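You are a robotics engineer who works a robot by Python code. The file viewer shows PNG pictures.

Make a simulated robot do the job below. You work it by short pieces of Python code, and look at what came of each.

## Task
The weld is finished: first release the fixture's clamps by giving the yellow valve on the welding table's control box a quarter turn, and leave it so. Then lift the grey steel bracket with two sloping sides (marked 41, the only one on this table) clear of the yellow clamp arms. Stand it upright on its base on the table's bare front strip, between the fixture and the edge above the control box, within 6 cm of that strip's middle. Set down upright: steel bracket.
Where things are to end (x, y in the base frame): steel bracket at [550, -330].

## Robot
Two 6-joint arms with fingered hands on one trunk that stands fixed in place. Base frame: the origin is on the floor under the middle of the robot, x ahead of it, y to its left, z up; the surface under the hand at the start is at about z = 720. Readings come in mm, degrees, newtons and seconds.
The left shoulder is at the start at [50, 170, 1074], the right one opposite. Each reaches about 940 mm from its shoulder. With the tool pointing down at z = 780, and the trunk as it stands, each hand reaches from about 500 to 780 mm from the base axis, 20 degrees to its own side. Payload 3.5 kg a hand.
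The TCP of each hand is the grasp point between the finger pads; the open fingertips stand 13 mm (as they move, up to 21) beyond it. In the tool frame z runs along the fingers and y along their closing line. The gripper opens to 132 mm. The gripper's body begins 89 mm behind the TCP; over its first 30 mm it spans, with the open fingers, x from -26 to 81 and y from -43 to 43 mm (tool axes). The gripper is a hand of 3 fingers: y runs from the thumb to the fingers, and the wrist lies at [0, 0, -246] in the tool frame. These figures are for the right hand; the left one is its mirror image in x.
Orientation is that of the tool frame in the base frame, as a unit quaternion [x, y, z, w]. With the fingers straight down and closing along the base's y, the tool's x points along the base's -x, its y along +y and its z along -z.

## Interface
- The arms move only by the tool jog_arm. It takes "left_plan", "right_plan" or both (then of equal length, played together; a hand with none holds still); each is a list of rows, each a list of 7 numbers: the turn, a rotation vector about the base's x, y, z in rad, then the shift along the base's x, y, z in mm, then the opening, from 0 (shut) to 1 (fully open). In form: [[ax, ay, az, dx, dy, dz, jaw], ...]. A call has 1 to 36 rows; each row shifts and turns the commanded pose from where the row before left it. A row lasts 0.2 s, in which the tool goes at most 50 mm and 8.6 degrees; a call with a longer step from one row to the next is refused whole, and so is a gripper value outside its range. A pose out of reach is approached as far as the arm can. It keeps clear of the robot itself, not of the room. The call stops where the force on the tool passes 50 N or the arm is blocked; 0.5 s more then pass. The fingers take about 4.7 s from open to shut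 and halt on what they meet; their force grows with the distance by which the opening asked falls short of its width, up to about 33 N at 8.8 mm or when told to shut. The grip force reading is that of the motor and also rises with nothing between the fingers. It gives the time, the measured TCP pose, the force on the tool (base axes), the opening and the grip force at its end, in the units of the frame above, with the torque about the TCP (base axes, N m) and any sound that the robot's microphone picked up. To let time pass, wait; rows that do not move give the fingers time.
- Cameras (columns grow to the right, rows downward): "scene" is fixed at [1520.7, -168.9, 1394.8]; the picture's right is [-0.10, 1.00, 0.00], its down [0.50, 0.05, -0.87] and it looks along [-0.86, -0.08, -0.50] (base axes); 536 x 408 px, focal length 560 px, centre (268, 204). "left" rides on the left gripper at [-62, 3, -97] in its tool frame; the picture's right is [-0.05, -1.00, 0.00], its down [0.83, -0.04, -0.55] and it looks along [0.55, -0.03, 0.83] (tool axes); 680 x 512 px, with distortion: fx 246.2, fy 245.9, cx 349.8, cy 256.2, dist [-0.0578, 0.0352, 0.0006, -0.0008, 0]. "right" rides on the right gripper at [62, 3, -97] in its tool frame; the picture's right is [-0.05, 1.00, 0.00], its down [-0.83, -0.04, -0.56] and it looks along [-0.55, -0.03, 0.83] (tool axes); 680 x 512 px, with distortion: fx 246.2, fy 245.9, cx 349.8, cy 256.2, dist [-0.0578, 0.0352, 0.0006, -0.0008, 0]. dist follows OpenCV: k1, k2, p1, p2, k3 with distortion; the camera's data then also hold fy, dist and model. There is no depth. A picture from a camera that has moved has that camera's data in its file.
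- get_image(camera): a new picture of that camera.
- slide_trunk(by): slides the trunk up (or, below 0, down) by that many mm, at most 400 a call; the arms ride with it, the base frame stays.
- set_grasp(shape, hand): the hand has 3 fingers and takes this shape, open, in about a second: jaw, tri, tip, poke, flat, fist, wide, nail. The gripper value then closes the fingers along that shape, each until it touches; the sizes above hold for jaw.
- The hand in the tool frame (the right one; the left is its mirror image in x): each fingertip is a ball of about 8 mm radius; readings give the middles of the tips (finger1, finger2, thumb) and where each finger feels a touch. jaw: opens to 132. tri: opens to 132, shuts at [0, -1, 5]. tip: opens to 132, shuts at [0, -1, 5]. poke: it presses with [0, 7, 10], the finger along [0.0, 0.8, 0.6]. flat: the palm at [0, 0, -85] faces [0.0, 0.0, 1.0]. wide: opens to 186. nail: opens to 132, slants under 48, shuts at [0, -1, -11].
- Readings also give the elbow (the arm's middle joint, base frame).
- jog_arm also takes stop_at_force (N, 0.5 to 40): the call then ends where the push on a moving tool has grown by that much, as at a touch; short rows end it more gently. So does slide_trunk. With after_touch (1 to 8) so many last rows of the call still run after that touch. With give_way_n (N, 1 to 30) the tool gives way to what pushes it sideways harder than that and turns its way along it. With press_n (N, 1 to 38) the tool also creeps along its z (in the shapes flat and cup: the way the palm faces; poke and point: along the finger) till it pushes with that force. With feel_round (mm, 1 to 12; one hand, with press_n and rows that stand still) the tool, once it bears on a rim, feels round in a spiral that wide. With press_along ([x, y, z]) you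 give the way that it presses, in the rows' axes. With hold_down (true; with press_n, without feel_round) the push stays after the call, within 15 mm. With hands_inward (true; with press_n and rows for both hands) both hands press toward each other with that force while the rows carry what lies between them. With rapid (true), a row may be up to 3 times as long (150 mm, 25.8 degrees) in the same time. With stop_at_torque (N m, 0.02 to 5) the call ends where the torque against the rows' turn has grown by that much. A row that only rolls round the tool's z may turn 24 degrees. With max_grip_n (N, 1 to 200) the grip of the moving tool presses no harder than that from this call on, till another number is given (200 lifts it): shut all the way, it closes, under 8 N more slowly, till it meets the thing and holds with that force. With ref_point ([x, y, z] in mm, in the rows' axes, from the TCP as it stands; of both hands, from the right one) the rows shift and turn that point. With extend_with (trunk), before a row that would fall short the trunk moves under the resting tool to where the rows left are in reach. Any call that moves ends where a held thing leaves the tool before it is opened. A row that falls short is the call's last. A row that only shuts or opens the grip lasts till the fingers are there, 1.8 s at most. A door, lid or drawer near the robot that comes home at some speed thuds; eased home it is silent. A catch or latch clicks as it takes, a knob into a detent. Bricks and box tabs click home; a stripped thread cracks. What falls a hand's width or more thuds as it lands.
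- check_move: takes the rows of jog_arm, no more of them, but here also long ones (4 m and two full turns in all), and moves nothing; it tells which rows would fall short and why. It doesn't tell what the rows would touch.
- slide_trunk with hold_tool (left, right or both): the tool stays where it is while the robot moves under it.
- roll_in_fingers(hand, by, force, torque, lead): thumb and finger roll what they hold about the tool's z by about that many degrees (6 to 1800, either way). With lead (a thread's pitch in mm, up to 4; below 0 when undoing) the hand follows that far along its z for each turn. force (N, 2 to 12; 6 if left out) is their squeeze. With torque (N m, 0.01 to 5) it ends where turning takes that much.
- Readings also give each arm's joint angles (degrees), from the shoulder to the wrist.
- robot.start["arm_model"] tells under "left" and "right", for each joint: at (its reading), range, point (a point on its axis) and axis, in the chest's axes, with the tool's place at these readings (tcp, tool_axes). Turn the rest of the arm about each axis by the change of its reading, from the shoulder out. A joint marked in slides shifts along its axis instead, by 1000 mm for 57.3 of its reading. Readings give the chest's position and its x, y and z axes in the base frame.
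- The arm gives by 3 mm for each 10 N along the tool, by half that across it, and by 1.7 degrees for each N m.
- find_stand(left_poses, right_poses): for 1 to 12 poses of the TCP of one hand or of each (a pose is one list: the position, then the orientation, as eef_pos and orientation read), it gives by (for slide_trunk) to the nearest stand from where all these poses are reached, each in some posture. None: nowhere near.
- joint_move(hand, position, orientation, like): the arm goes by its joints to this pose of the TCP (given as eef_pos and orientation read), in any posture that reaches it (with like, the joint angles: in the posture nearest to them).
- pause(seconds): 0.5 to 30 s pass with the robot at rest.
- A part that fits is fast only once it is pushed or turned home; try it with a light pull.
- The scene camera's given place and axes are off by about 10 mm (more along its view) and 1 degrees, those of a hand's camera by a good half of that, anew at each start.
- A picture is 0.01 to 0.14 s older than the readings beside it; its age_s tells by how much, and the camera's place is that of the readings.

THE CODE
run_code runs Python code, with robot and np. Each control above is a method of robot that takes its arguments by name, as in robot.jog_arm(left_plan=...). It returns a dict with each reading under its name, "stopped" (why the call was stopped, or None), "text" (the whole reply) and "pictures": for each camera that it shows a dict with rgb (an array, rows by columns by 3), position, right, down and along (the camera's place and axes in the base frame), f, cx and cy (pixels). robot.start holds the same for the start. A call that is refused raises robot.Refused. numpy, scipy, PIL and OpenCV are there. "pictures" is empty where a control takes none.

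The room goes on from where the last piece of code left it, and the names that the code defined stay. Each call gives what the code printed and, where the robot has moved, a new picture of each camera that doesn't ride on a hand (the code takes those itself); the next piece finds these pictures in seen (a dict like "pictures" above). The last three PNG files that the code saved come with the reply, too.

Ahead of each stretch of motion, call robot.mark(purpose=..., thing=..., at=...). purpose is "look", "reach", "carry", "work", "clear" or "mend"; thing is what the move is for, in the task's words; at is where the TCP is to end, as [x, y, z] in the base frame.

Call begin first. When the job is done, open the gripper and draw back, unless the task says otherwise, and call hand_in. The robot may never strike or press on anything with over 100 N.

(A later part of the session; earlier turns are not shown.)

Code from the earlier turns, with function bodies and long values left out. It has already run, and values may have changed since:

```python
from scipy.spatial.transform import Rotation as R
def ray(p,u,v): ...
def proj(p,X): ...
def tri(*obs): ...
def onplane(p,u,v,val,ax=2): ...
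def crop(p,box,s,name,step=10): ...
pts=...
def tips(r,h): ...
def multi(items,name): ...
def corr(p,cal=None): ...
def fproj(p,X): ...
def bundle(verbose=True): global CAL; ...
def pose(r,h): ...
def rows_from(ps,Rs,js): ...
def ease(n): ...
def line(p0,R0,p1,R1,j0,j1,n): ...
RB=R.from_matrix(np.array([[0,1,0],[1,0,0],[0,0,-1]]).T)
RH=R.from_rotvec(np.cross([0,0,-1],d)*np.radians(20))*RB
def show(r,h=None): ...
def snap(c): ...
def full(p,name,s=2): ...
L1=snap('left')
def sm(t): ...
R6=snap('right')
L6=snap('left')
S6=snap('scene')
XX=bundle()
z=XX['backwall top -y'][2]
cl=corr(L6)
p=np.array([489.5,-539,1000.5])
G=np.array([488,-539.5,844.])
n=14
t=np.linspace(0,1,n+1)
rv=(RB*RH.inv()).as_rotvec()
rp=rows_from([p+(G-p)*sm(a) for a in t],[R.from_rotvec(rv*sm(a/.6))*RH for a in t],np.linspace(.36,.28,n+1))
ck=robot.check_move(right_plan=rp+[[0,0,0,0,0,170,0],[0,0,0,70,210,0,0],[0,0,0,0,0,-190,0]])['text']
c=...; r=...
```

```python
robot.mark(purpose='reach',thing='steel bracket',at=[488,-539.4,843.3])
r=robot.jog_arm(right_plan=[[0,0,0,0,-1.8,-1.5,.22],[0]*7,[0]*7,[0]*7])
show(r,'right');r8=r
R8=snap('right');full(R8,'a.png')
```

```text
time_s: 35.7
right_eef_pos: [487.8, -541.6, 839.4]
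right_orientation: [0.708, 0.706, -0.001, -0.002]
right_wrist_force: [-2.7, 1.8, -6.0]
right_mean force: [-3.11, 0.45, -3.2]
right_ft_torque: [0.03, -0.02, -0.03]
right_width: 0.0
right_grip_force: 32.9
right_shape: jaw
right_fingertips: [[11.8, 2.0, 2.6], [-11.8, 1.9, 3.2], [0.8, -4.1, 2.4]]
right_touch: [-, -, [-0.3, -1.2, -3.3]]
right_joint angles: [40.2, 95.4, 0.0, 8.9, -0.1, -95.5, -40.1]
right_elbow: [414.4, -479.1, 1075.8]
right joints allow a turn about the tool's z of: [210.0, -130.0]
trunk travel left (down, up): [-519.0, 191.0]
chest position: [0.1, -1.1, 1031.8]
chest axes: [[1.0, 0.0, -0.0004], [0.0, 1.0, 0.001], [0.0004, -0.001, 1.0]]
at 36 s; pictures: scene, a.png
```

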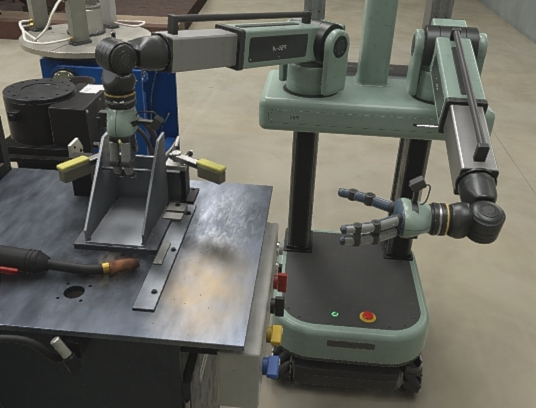

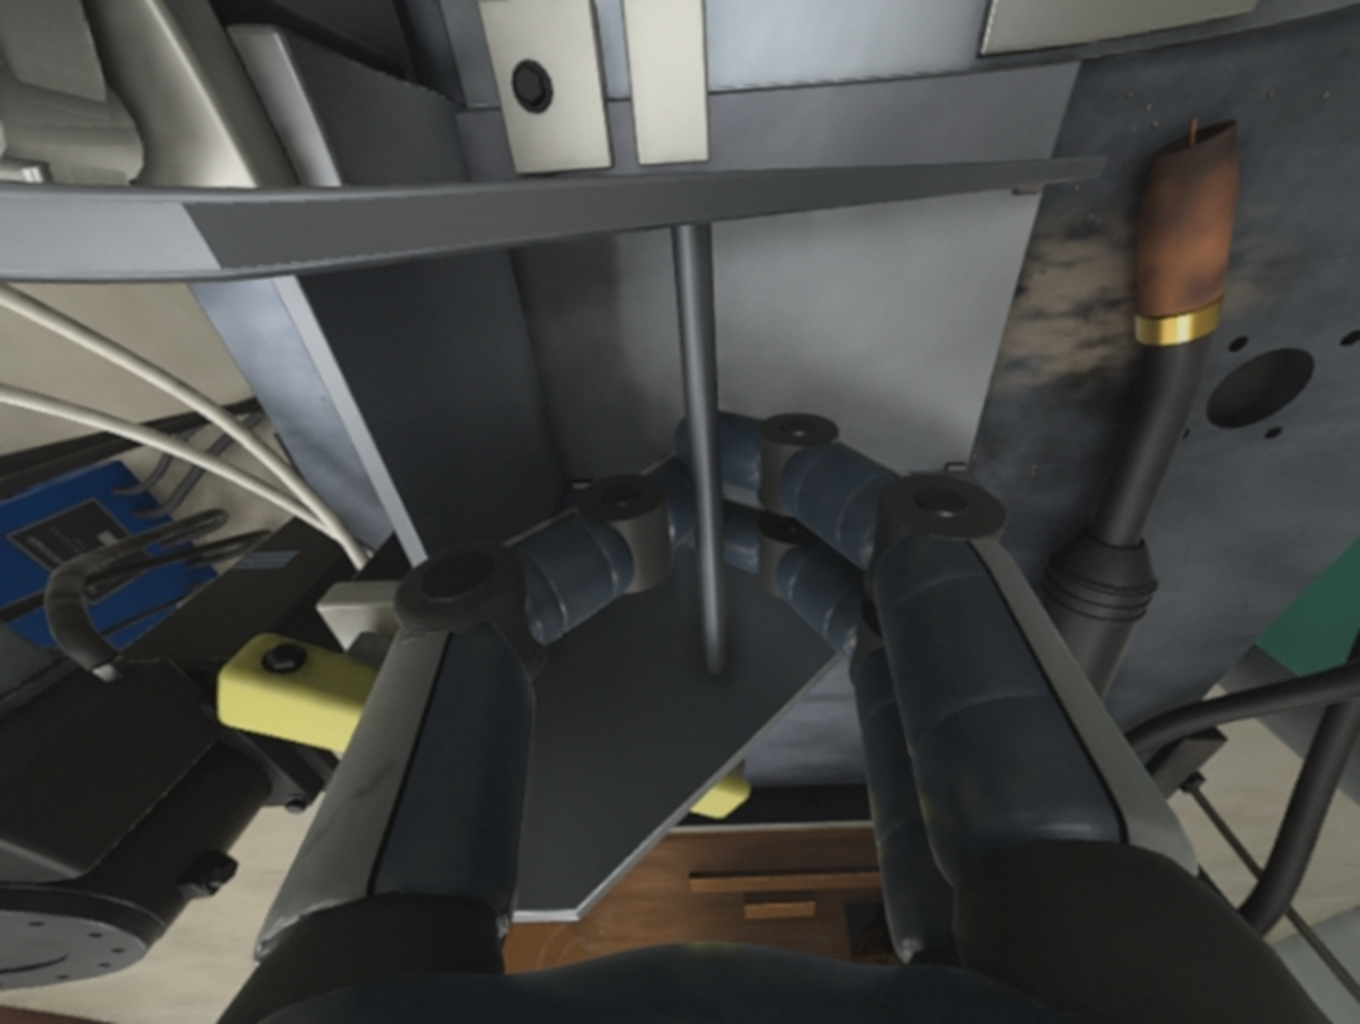

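```python
robot.mark(purpose='carry',thing='steel bracket',at=[491,-540,872])
r=robot.jog_arm(right_plan=[[0,0,0,x,0,z,0] for x,z in [(0,2),(0,3),(0,4),(0.5,5),(1,6),(1,6),(.5,4)]])
show(r,'right');r9=r
R9=snap('right');L9=snap('left');S9=snap('scene')
full(R9,'a.png');crop(L9,(300,30,560,250),5,'b.png');crop(S9,(40,70,240,260),5,'c.png')
```

```text
time_s: 38.4
right_eef_pos: [491.0, -540.8, 872.6]
right_orientation: [0.708, 0.706, -0.002, -0.002]
right_wrist_force: [1.4, 0.3, -32.4]
right_ft_torque: [-0.02, 0.04, 0.03]
right_width: 0.0
right_grip_force: 32.7
right_shape: jaw
right_fingertips: [[11.9, 3.0, 4.1], [-11.7, 2.7, 3.9], [0.8, -4.1, 2.4]]
right_touch: [[11.8, 3.3, -1.8], [-9.5, 2.8, -1.8], [-0.2, -1.0, -2.1]]
right_joint angles: [39.9, 98.8, 0.0, 9.2, -0.2, -98.9, -39.8]
right_elbow: [415.9, -476.1, 1107.9]
right joints allow a turn about the tool's z of: [210.0, -130.0]
trunk travel left (down, up): [-519.0, 191.0]
chest position: [2.6, -1.8, 1031.3]
chest axes: [[1.0, 0.0, -0.0018], [0.0, 1.0, 0.0022], [0.0018, -0.0022, 1.0]]
at 38 s; pictures: scene, a.png, b.png, c.png
```

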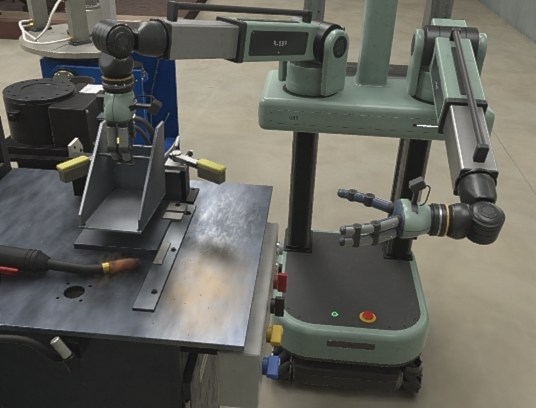

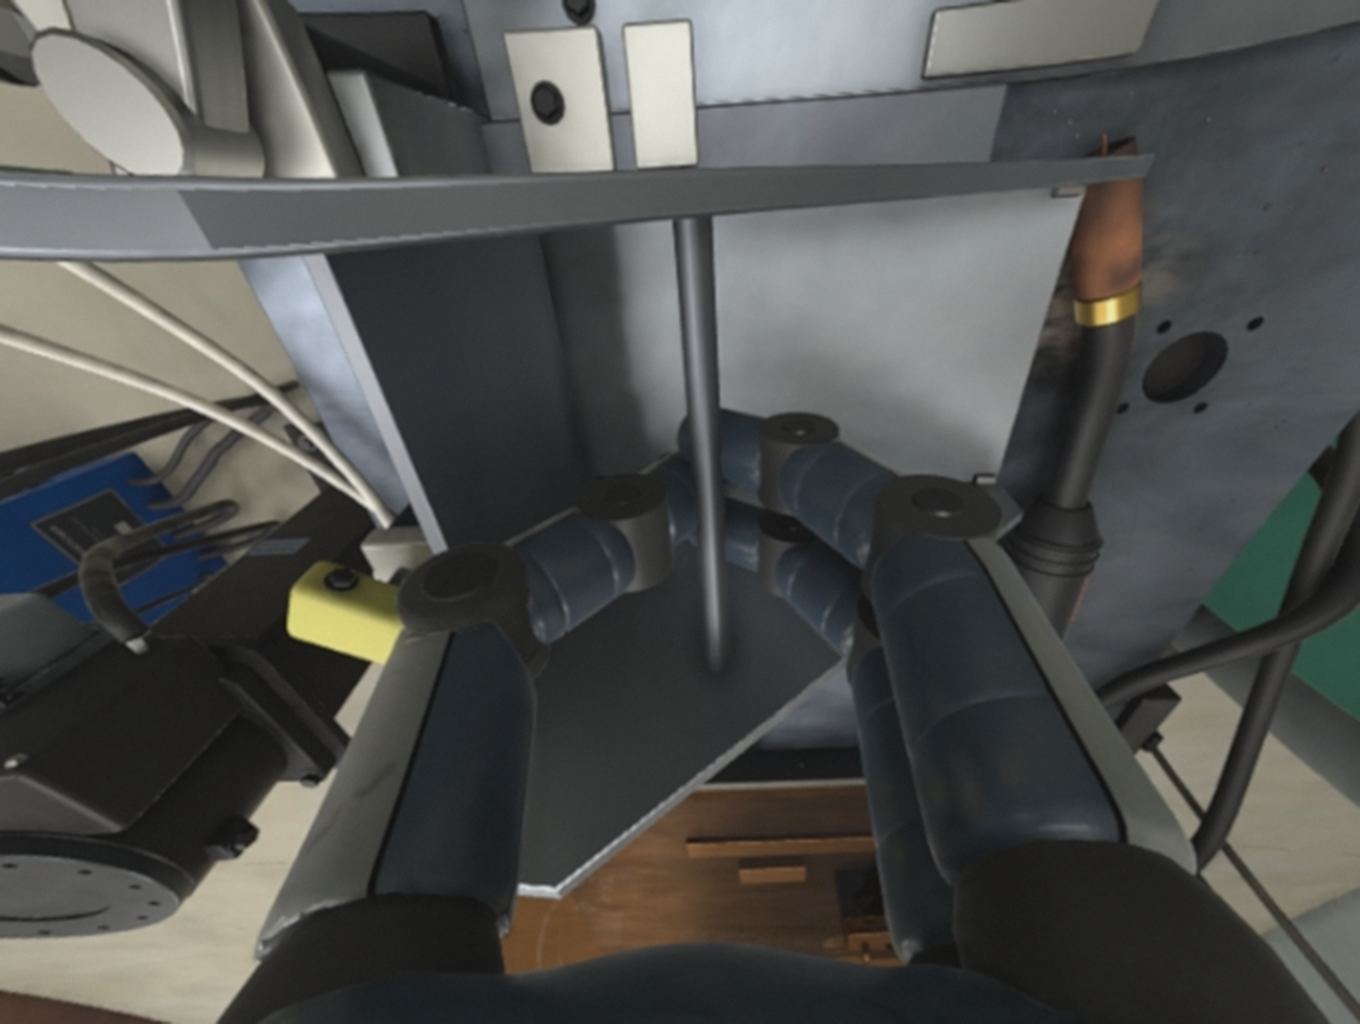

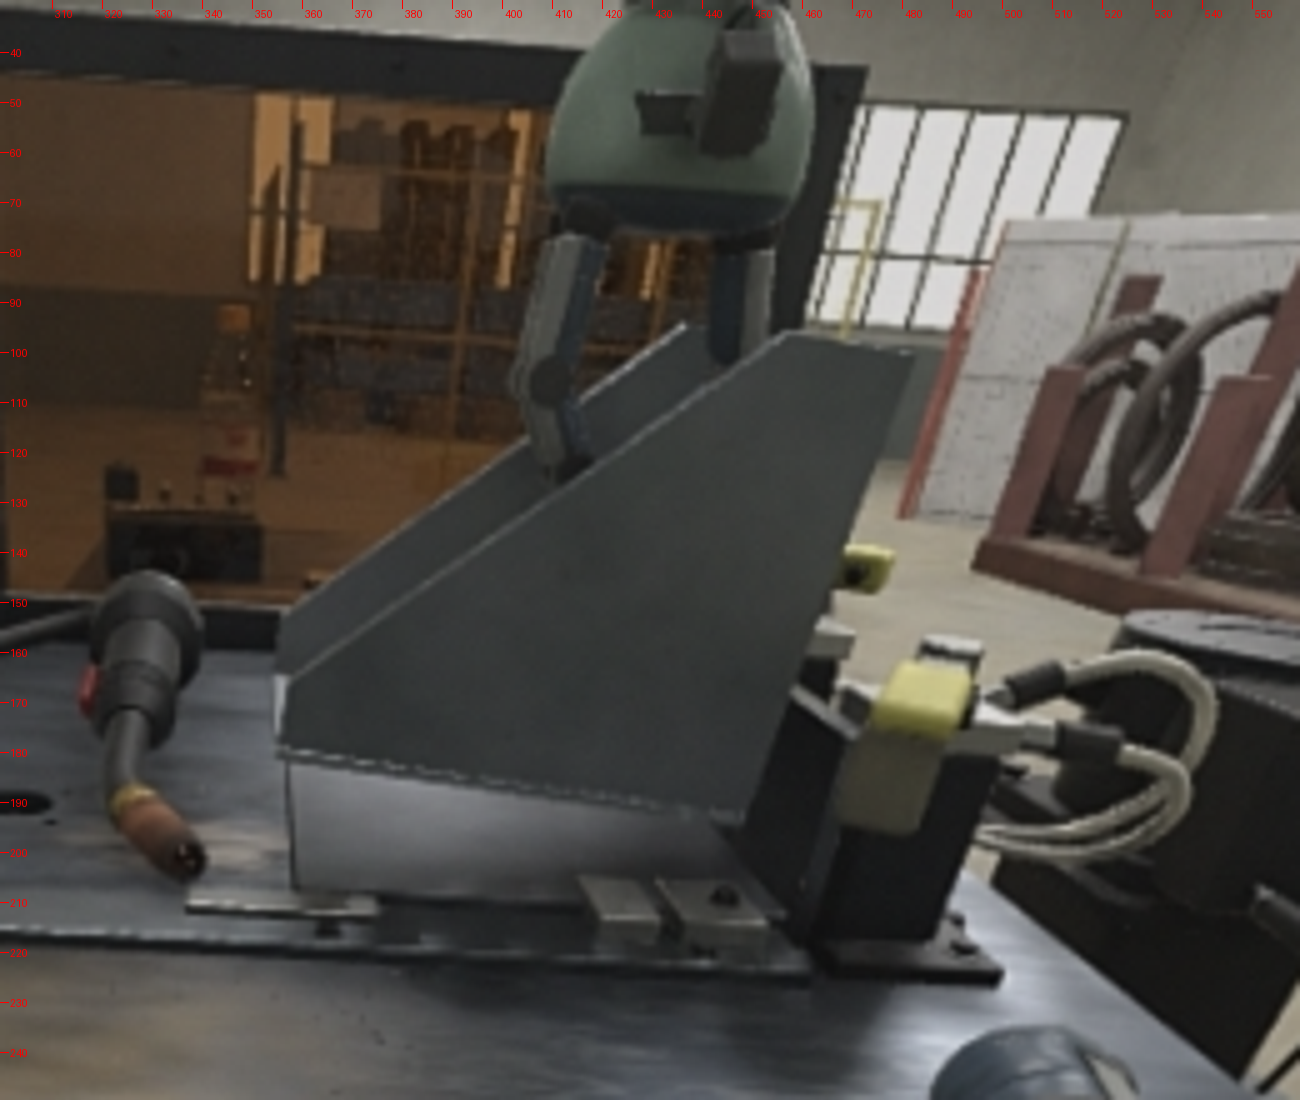

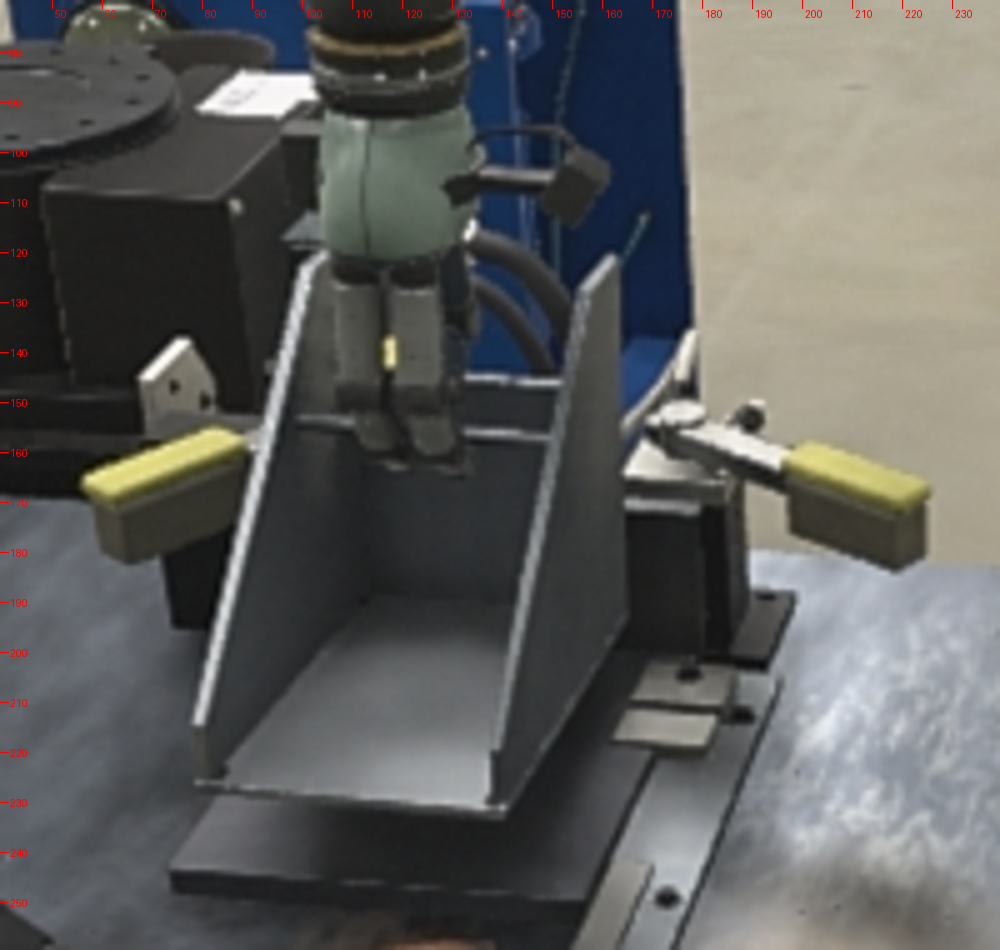

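```python
p,Q=pose(r9,'right');E=np.array([548,-331,848.]);top=995
n=36;t=np.linspace(0,1,n+1)
ps=[np.array([p[0]+(E[0]-p[0])*sm(a/.68),p[1]+(E[1]-p[1])*sm((a-.24)/.52),p[2]+(top-p[2])*sm(a/.36)-(top-E[2])*sm((a-.58)/.42)]) for a in t]
rp=rows_from(ps,[Q]*(n+1),[0]*(n+1))
ck=robot.check_move(right_plan=rp)['text'];print(ck)
if ck.startswith('every'):
    robot.mark(purpose='carry',thing='steel bracket',at=E.tolist())
    r=robot.jog_arm(right_plan=rp)
    show(r,'right');r10=r
    R10=snap('right');L10=snap('left');S10=snap('scene')
    full(R10,'a.png');full(L10,'b.png');crop(S10,(120,90,320,310),5,'c.png')
```

```text
every row is in reach
right fingertips at the last pose, as now bent (base frame): [[551.0, -319.0, 844.0], [551.0, -343.0, 844.0], [544.0, -331.0, 846.0]]
time_s: 46.1
right_eef_pos: [548.4, -331.5, 848.4]
right_orientation: [0.708, 0.706, -0.002, -0.002]
right_wrist_force: [0.4, 0.1, -31.9]
right_ft_torque: [0.0, 0.03, -0.03]
right_width: 0.0
right_grip_force: 32.9
right_shape: jaw
right_fingertips: [[11.9, 3.0, 4.1], [-11.7, 2.7, 3.9], [0.8, -4.1, 2.4]]
right_touch: [[10.0, 3.3, -2.3], [-10.3, 3.5, -1.6], [0.1, -0.4, -2.5]]
right_joint angles: [17.8, 97.0, 0.0, 6.1, -0.2, -97.1, -17.7]
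right_elbow: [452.4, -298.7, 1084.6]
right joints allow a turn about the tool's z of: [190.0, -150.0]
trunk travel left (down, up): [-519.0, 191.0]
chest position: [1.2, -1.6, 1031.6]
chest axes: [[1.0, 0.0, -0.0019], [0.0, 1.0, 0.0013], [0.0019, -0.0013, 1.0]]
at 46 s; pictures: scene, a.png, b.png, c.png
```

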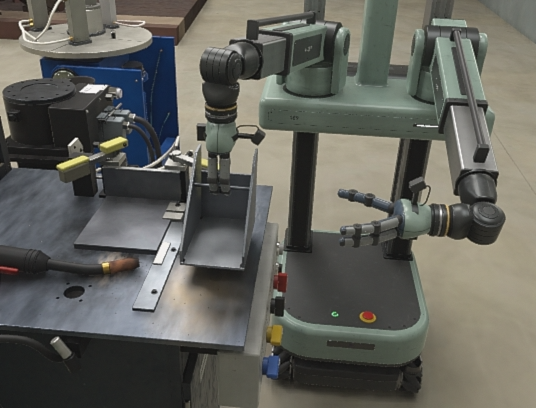

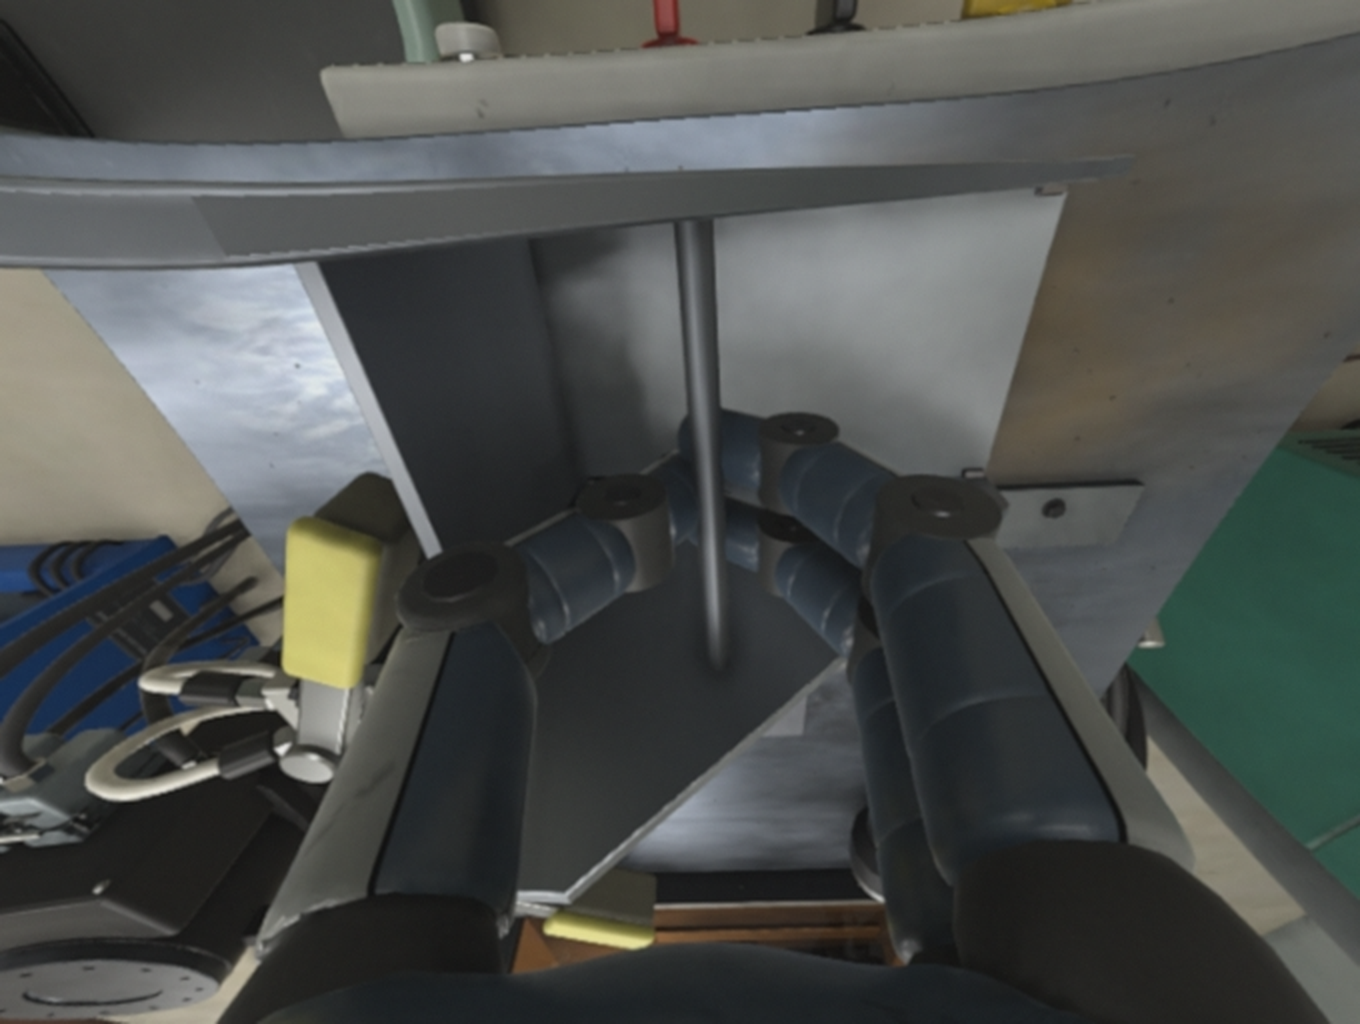

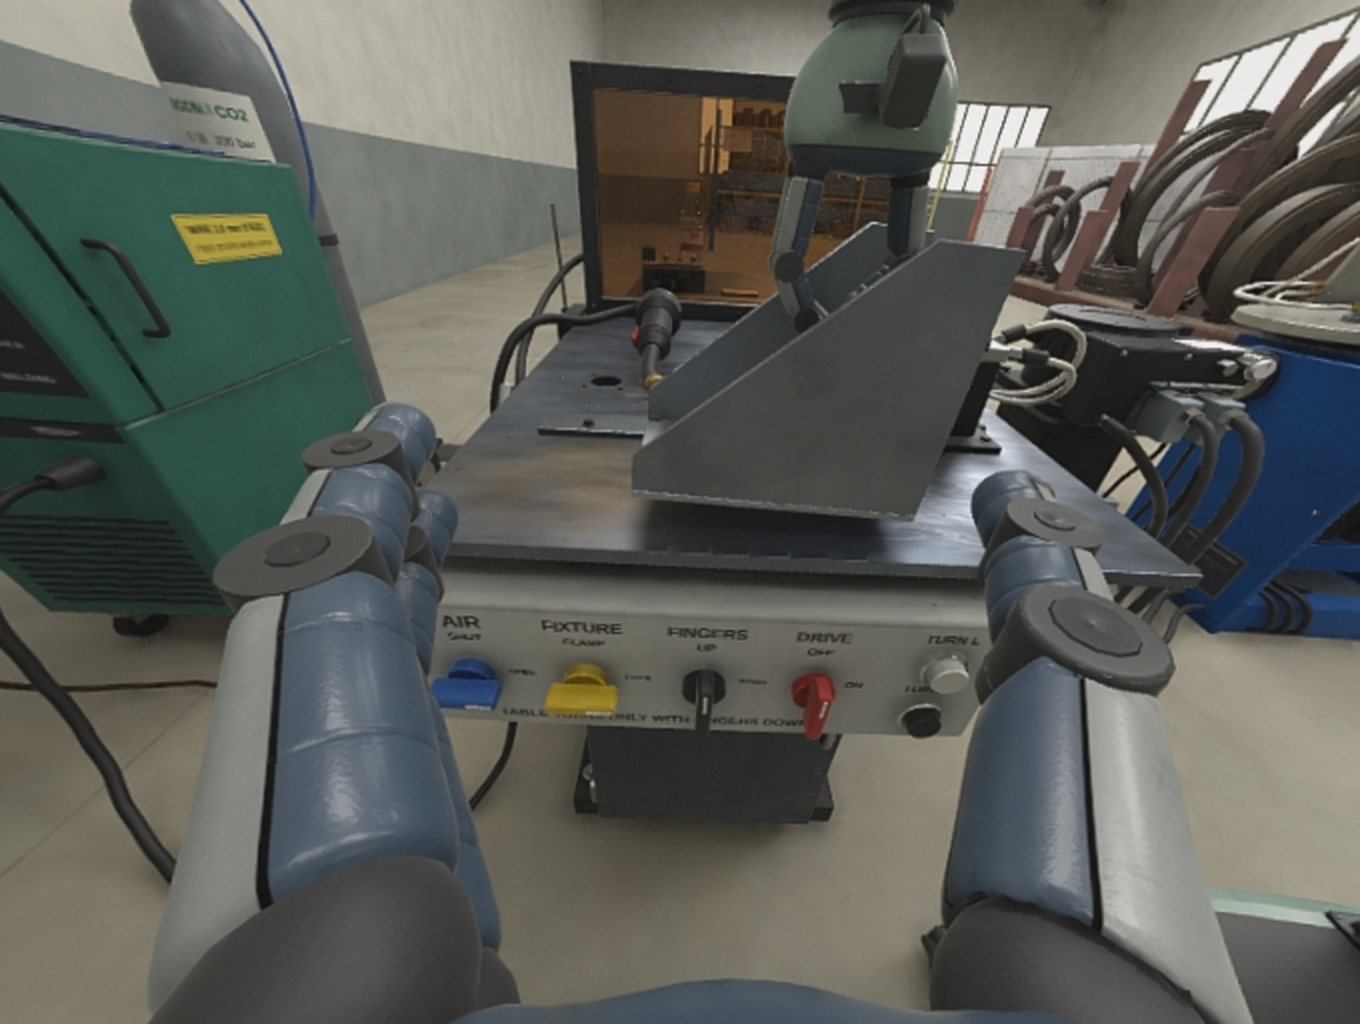

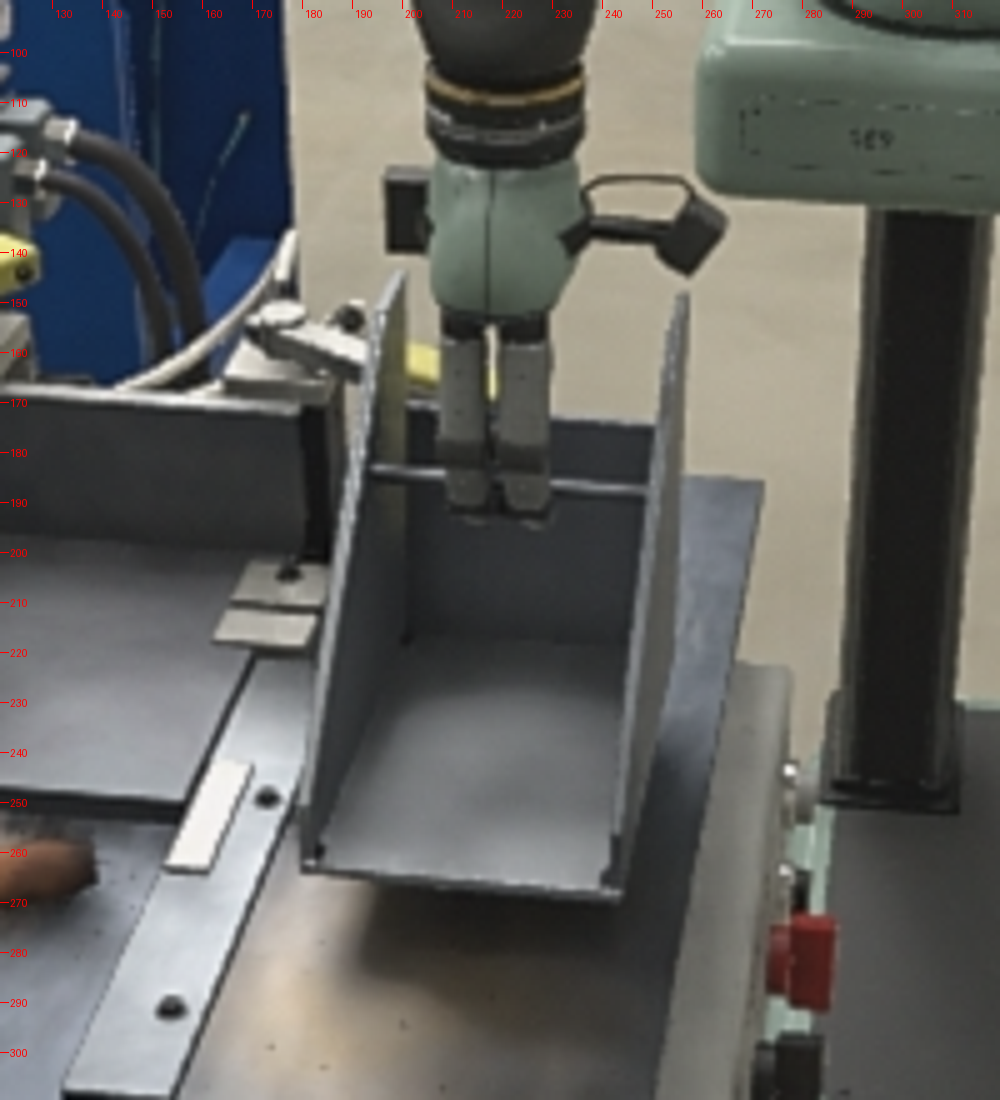

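```python
robot.mark(purpose='carry',thing='steel bracket',at=[553.5,-331.5,824.5])
st_=[(0,-3),(0,-5),(0,-4.5),(0,-3.5),(0,-2.2),(0.8,-1.4),(1.4,-1.2),(1.4,-1.1),(1.2,-1),(0.3,-1)]
r=robot.jog_arm(right_plan=[[0,0,0,x,0,z,0] for x,z in st_])
show(r,'right');r11=r
L11=snap('left');crop(L11,(290,90,540,300),5,'b.png')
```

```text
time_s: 48.4
right_eef_pos: [555.3, -330.6, 825.6]
right_orientation: [0.708, 0.706, -0.002, -0.002]
right_wrist_force: [-0.5, -1.8, -27.5]
right_ft_torque: [0.01, 0.06, 0.05]
right_width: 0.0
right_grip_force: 33.2
right_shape: jaw
right_fingertips: [[11.9, 3.0, 4.1], [-11.7, 2.7, 3.9], [0.3, -3.3, 1.6]]
right_touch: [[10.0, 3.1, -2.0], [-10.7, 4.2, -2.8], [0.0, -0.5, -2.6]]
right_joint angles: [17.5, 94.5, 0.0, 6.3, -0.1, -94.7, -17.5]
right_elbow: [458.9, -300.3, 1065.4]
right joints allow a turn about the tool's z of: [190.0, -150.0]
trunk travel left (down, up): [-519.0, 191.0]
chest position: [1.1, -1.5, 1031.7]
chest axes: [[1.0, 0.0, -0.0018], [0.0, 1.0, 0.0013], [0.0018, -0.0013, 1.0]]
at 48 s; pictures: scene, b.png
```

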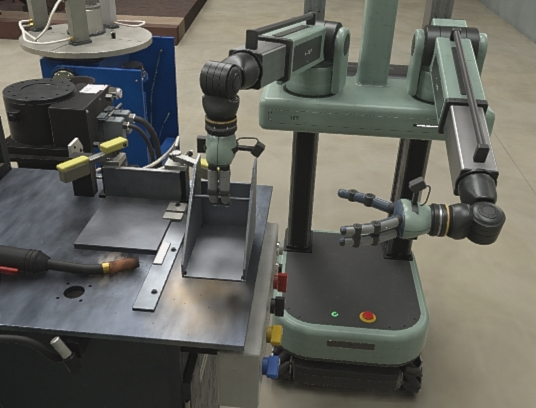

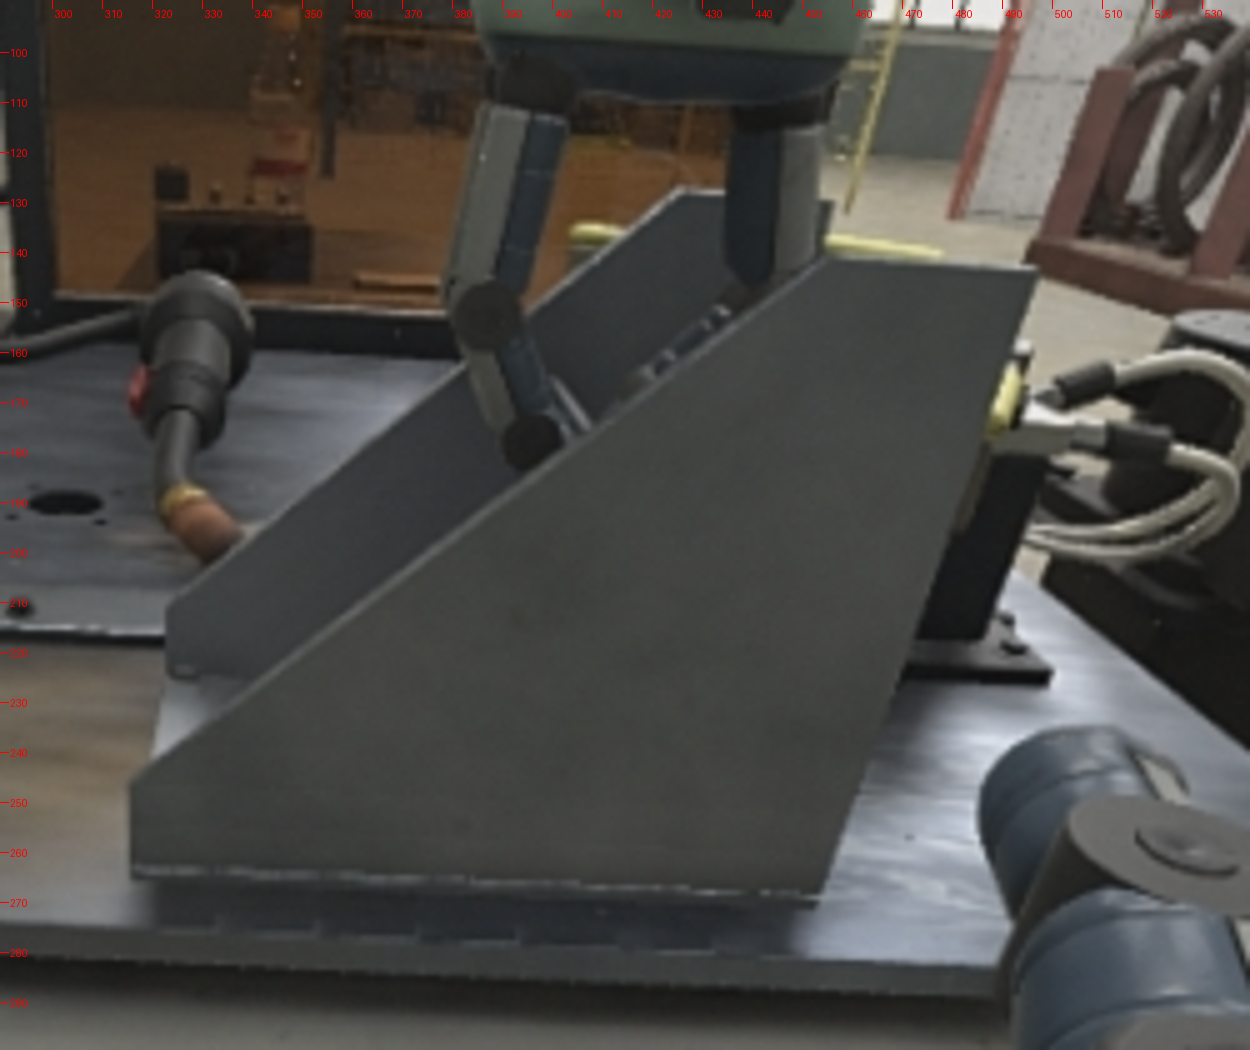

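```python
robot.mark(purpose='carry',thing='steel bracket',at=[555,-331,821])
r=robot.jog_arm(right_plan=[[0,0,0,0,0,z,0] for z in (-1.5,-1.5,-1.5,-1)])
show(r,'right');r12=r
R12=snap('right');full(R12,'a.png')
```

```text
time_s: 49.6
right_eef_pos: [552.8, -331.7, 825.8]
right_orientation: [0.708, 0.706, -0.001, -0.001]
right_wrist_force: [0.9, -0.5, -15.8]
right_ft_torque: [0.05, 0.06, 0.01]
right_width: 0.0
right_grip_force: 33.0
right_shape: jaw
right_fingertips: [[12.0, 2.7, 2.1], [-11.7, 2.7, 3.9], [0.3, -3.3, 1.6]]
right_touch: [-, -, [-0.2, 0.0, -1.8]]
right_joint angles: [17.6, 94.3, 0.0, 6.3, -0.1, -94.4, -17.5]
right_elbow: [456.7, -298.3, 1064.2]
right joints allow a turn about the tool's z of: [190.0, -150.0]
trunk travel left (down, up): [-519.0, 191.0]
chest position: [1.0, -0.4, 1032.0]
chest axes: [[1.0, 0.0, -0.0011], [0.0, 1.0, 0.0008], [0.0011, -0.0008, 1.0]]
at 50 s; pictures: scene, a.png
```

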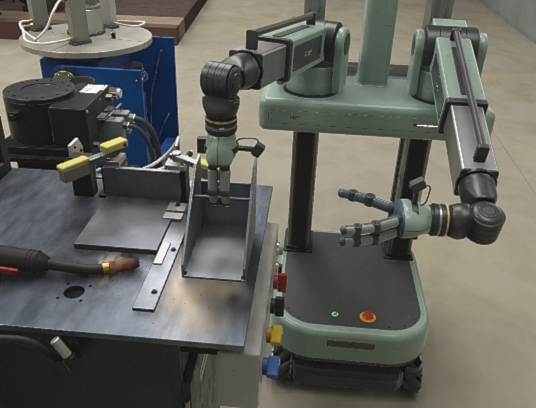

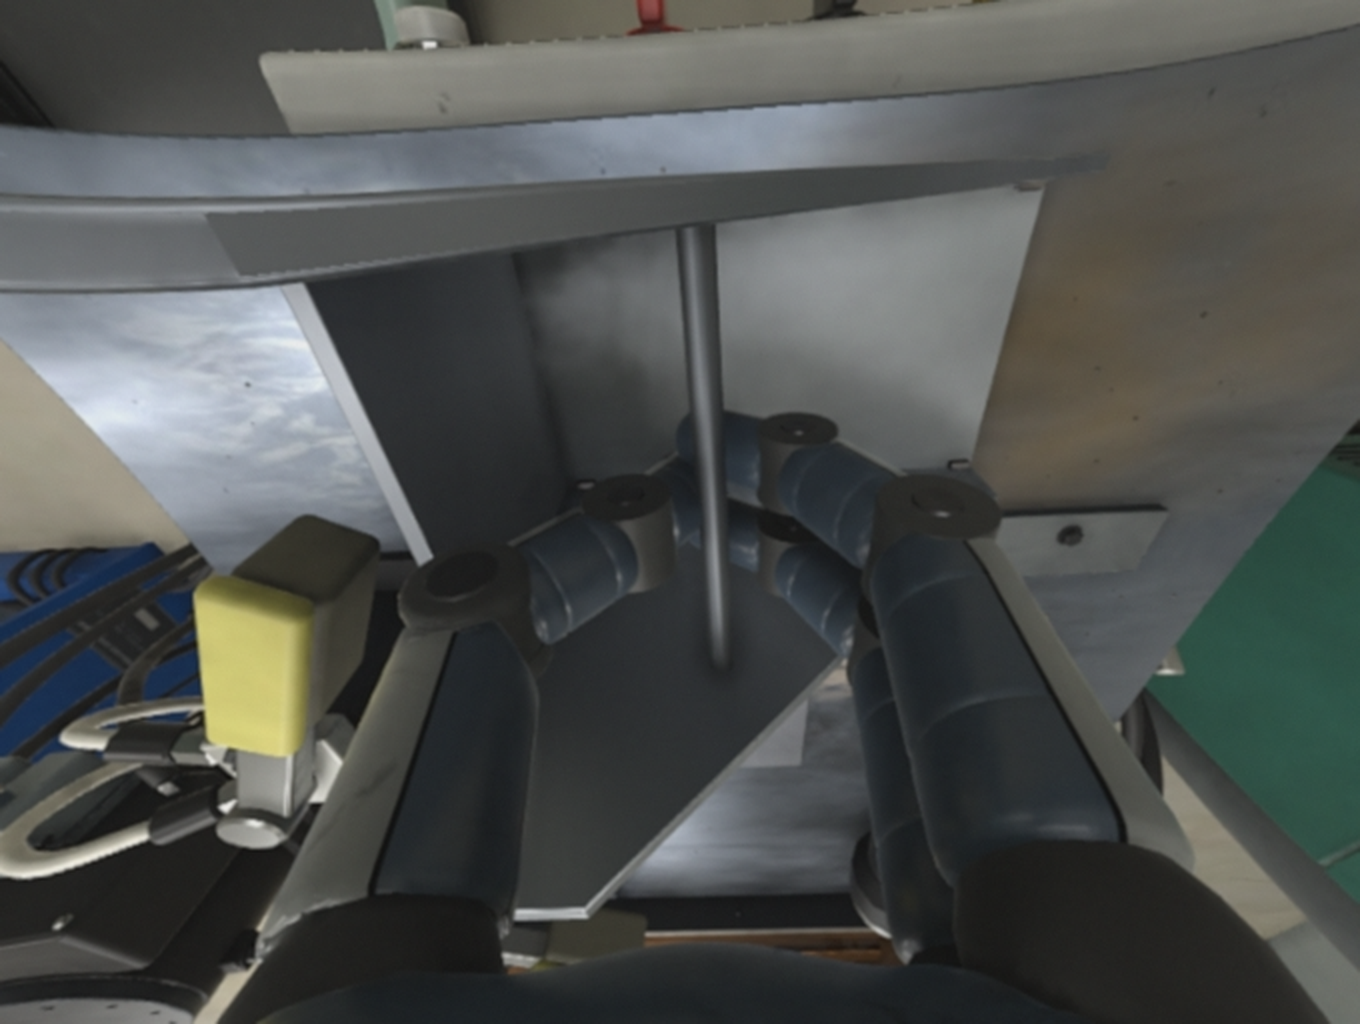

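```python
robot.mark(purpose='clear',thing='steel bracket',at=[553,-331,990])
r=robot.jog_arm(right_plan=[[0,0,0,0,0,-1.5,0],[0]*6+[.35]])
print(r['stopped'],r['right_eef_pos'],r['right_width'],r['right_wrist_force'],r.get('heard'))
if r['stopped'] is None and r['right_width']>30:
    n=12;dz=np.diff(ease(n))*170
    r=robot.jog_arm(right_plan=[[0,0,0,0,0,float(d),float(.35+.3*max(0,(i-4)/7))] for i,d in enumerate(dz)])
show(r);r13=r
R13=snap('right');L13=snap('left');S13=snap('scene')
full(R13,'a.png');full(L13,'b.png');crop(S13,(120,110,320,310),6,'c.png')
```

```text
None [554.1, -331.0, 818.0] 46.0 [-0.9, -0.8, 0.0] None
time_s: 54.6
left_eef_pos: [629.8, -89.2, 861.8]
left_orientation: [0.498, 0.502, -0.501, 0.498]
left_wrist_force: [-0.2, -0.5, 0.4]
left_ft_torque: [-0.02, 0.01, 0.02]
left_width: 132.0
left_grip_force: 0.0
left_shape: jaw
left_fingertips: [[-12.8, 74.4, 5.8], [11.7, 74.2, 4.9], [-0.5, -74.6, 3.9]]
left_joint angles: [-1.3, 73.7, 0.0, 10.5, 90.3, -88.6, -15.9]
left_elbow: [532.1, 159.7, 890.5]
right_eef_pos: [553.6, -331.2, 989.4]
right_orientation: [0.708, 0.706, -0.001, 0.0]
right_wrist_force: [-0.1, 0.5, 0.4]
right_ft_torque: [0.0, 0.03, 0.02]
right_width: 83.0
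right_grip_force: 0.0
right_shape: jaw
right_fingertips: [[12.4, 49.7, 4.4], [-12.1, 51.5, 4.5], [0.3, -51.9, 4.0]]
right_joint angles: [17.7, 111.0, 0.0, 8.4, -0.1, -111.0, -17.6]
right_elbow: [467.0, -302.8, 1199.5]
right joints allow a turn about the tool's z of: [190.0, -150.0]
trunk travel left (down, up): [-519.0, 191.0]
chest position: [-0.0, -0.2, 1031.6]
chest axes: [[1.0, 0.0, -0.0002], [0.0, 1.0, 0.0003], [0.0002, -0.0003, 1.0]]
at 55 s; pictures: scene, a.png, b.png, c.png
```

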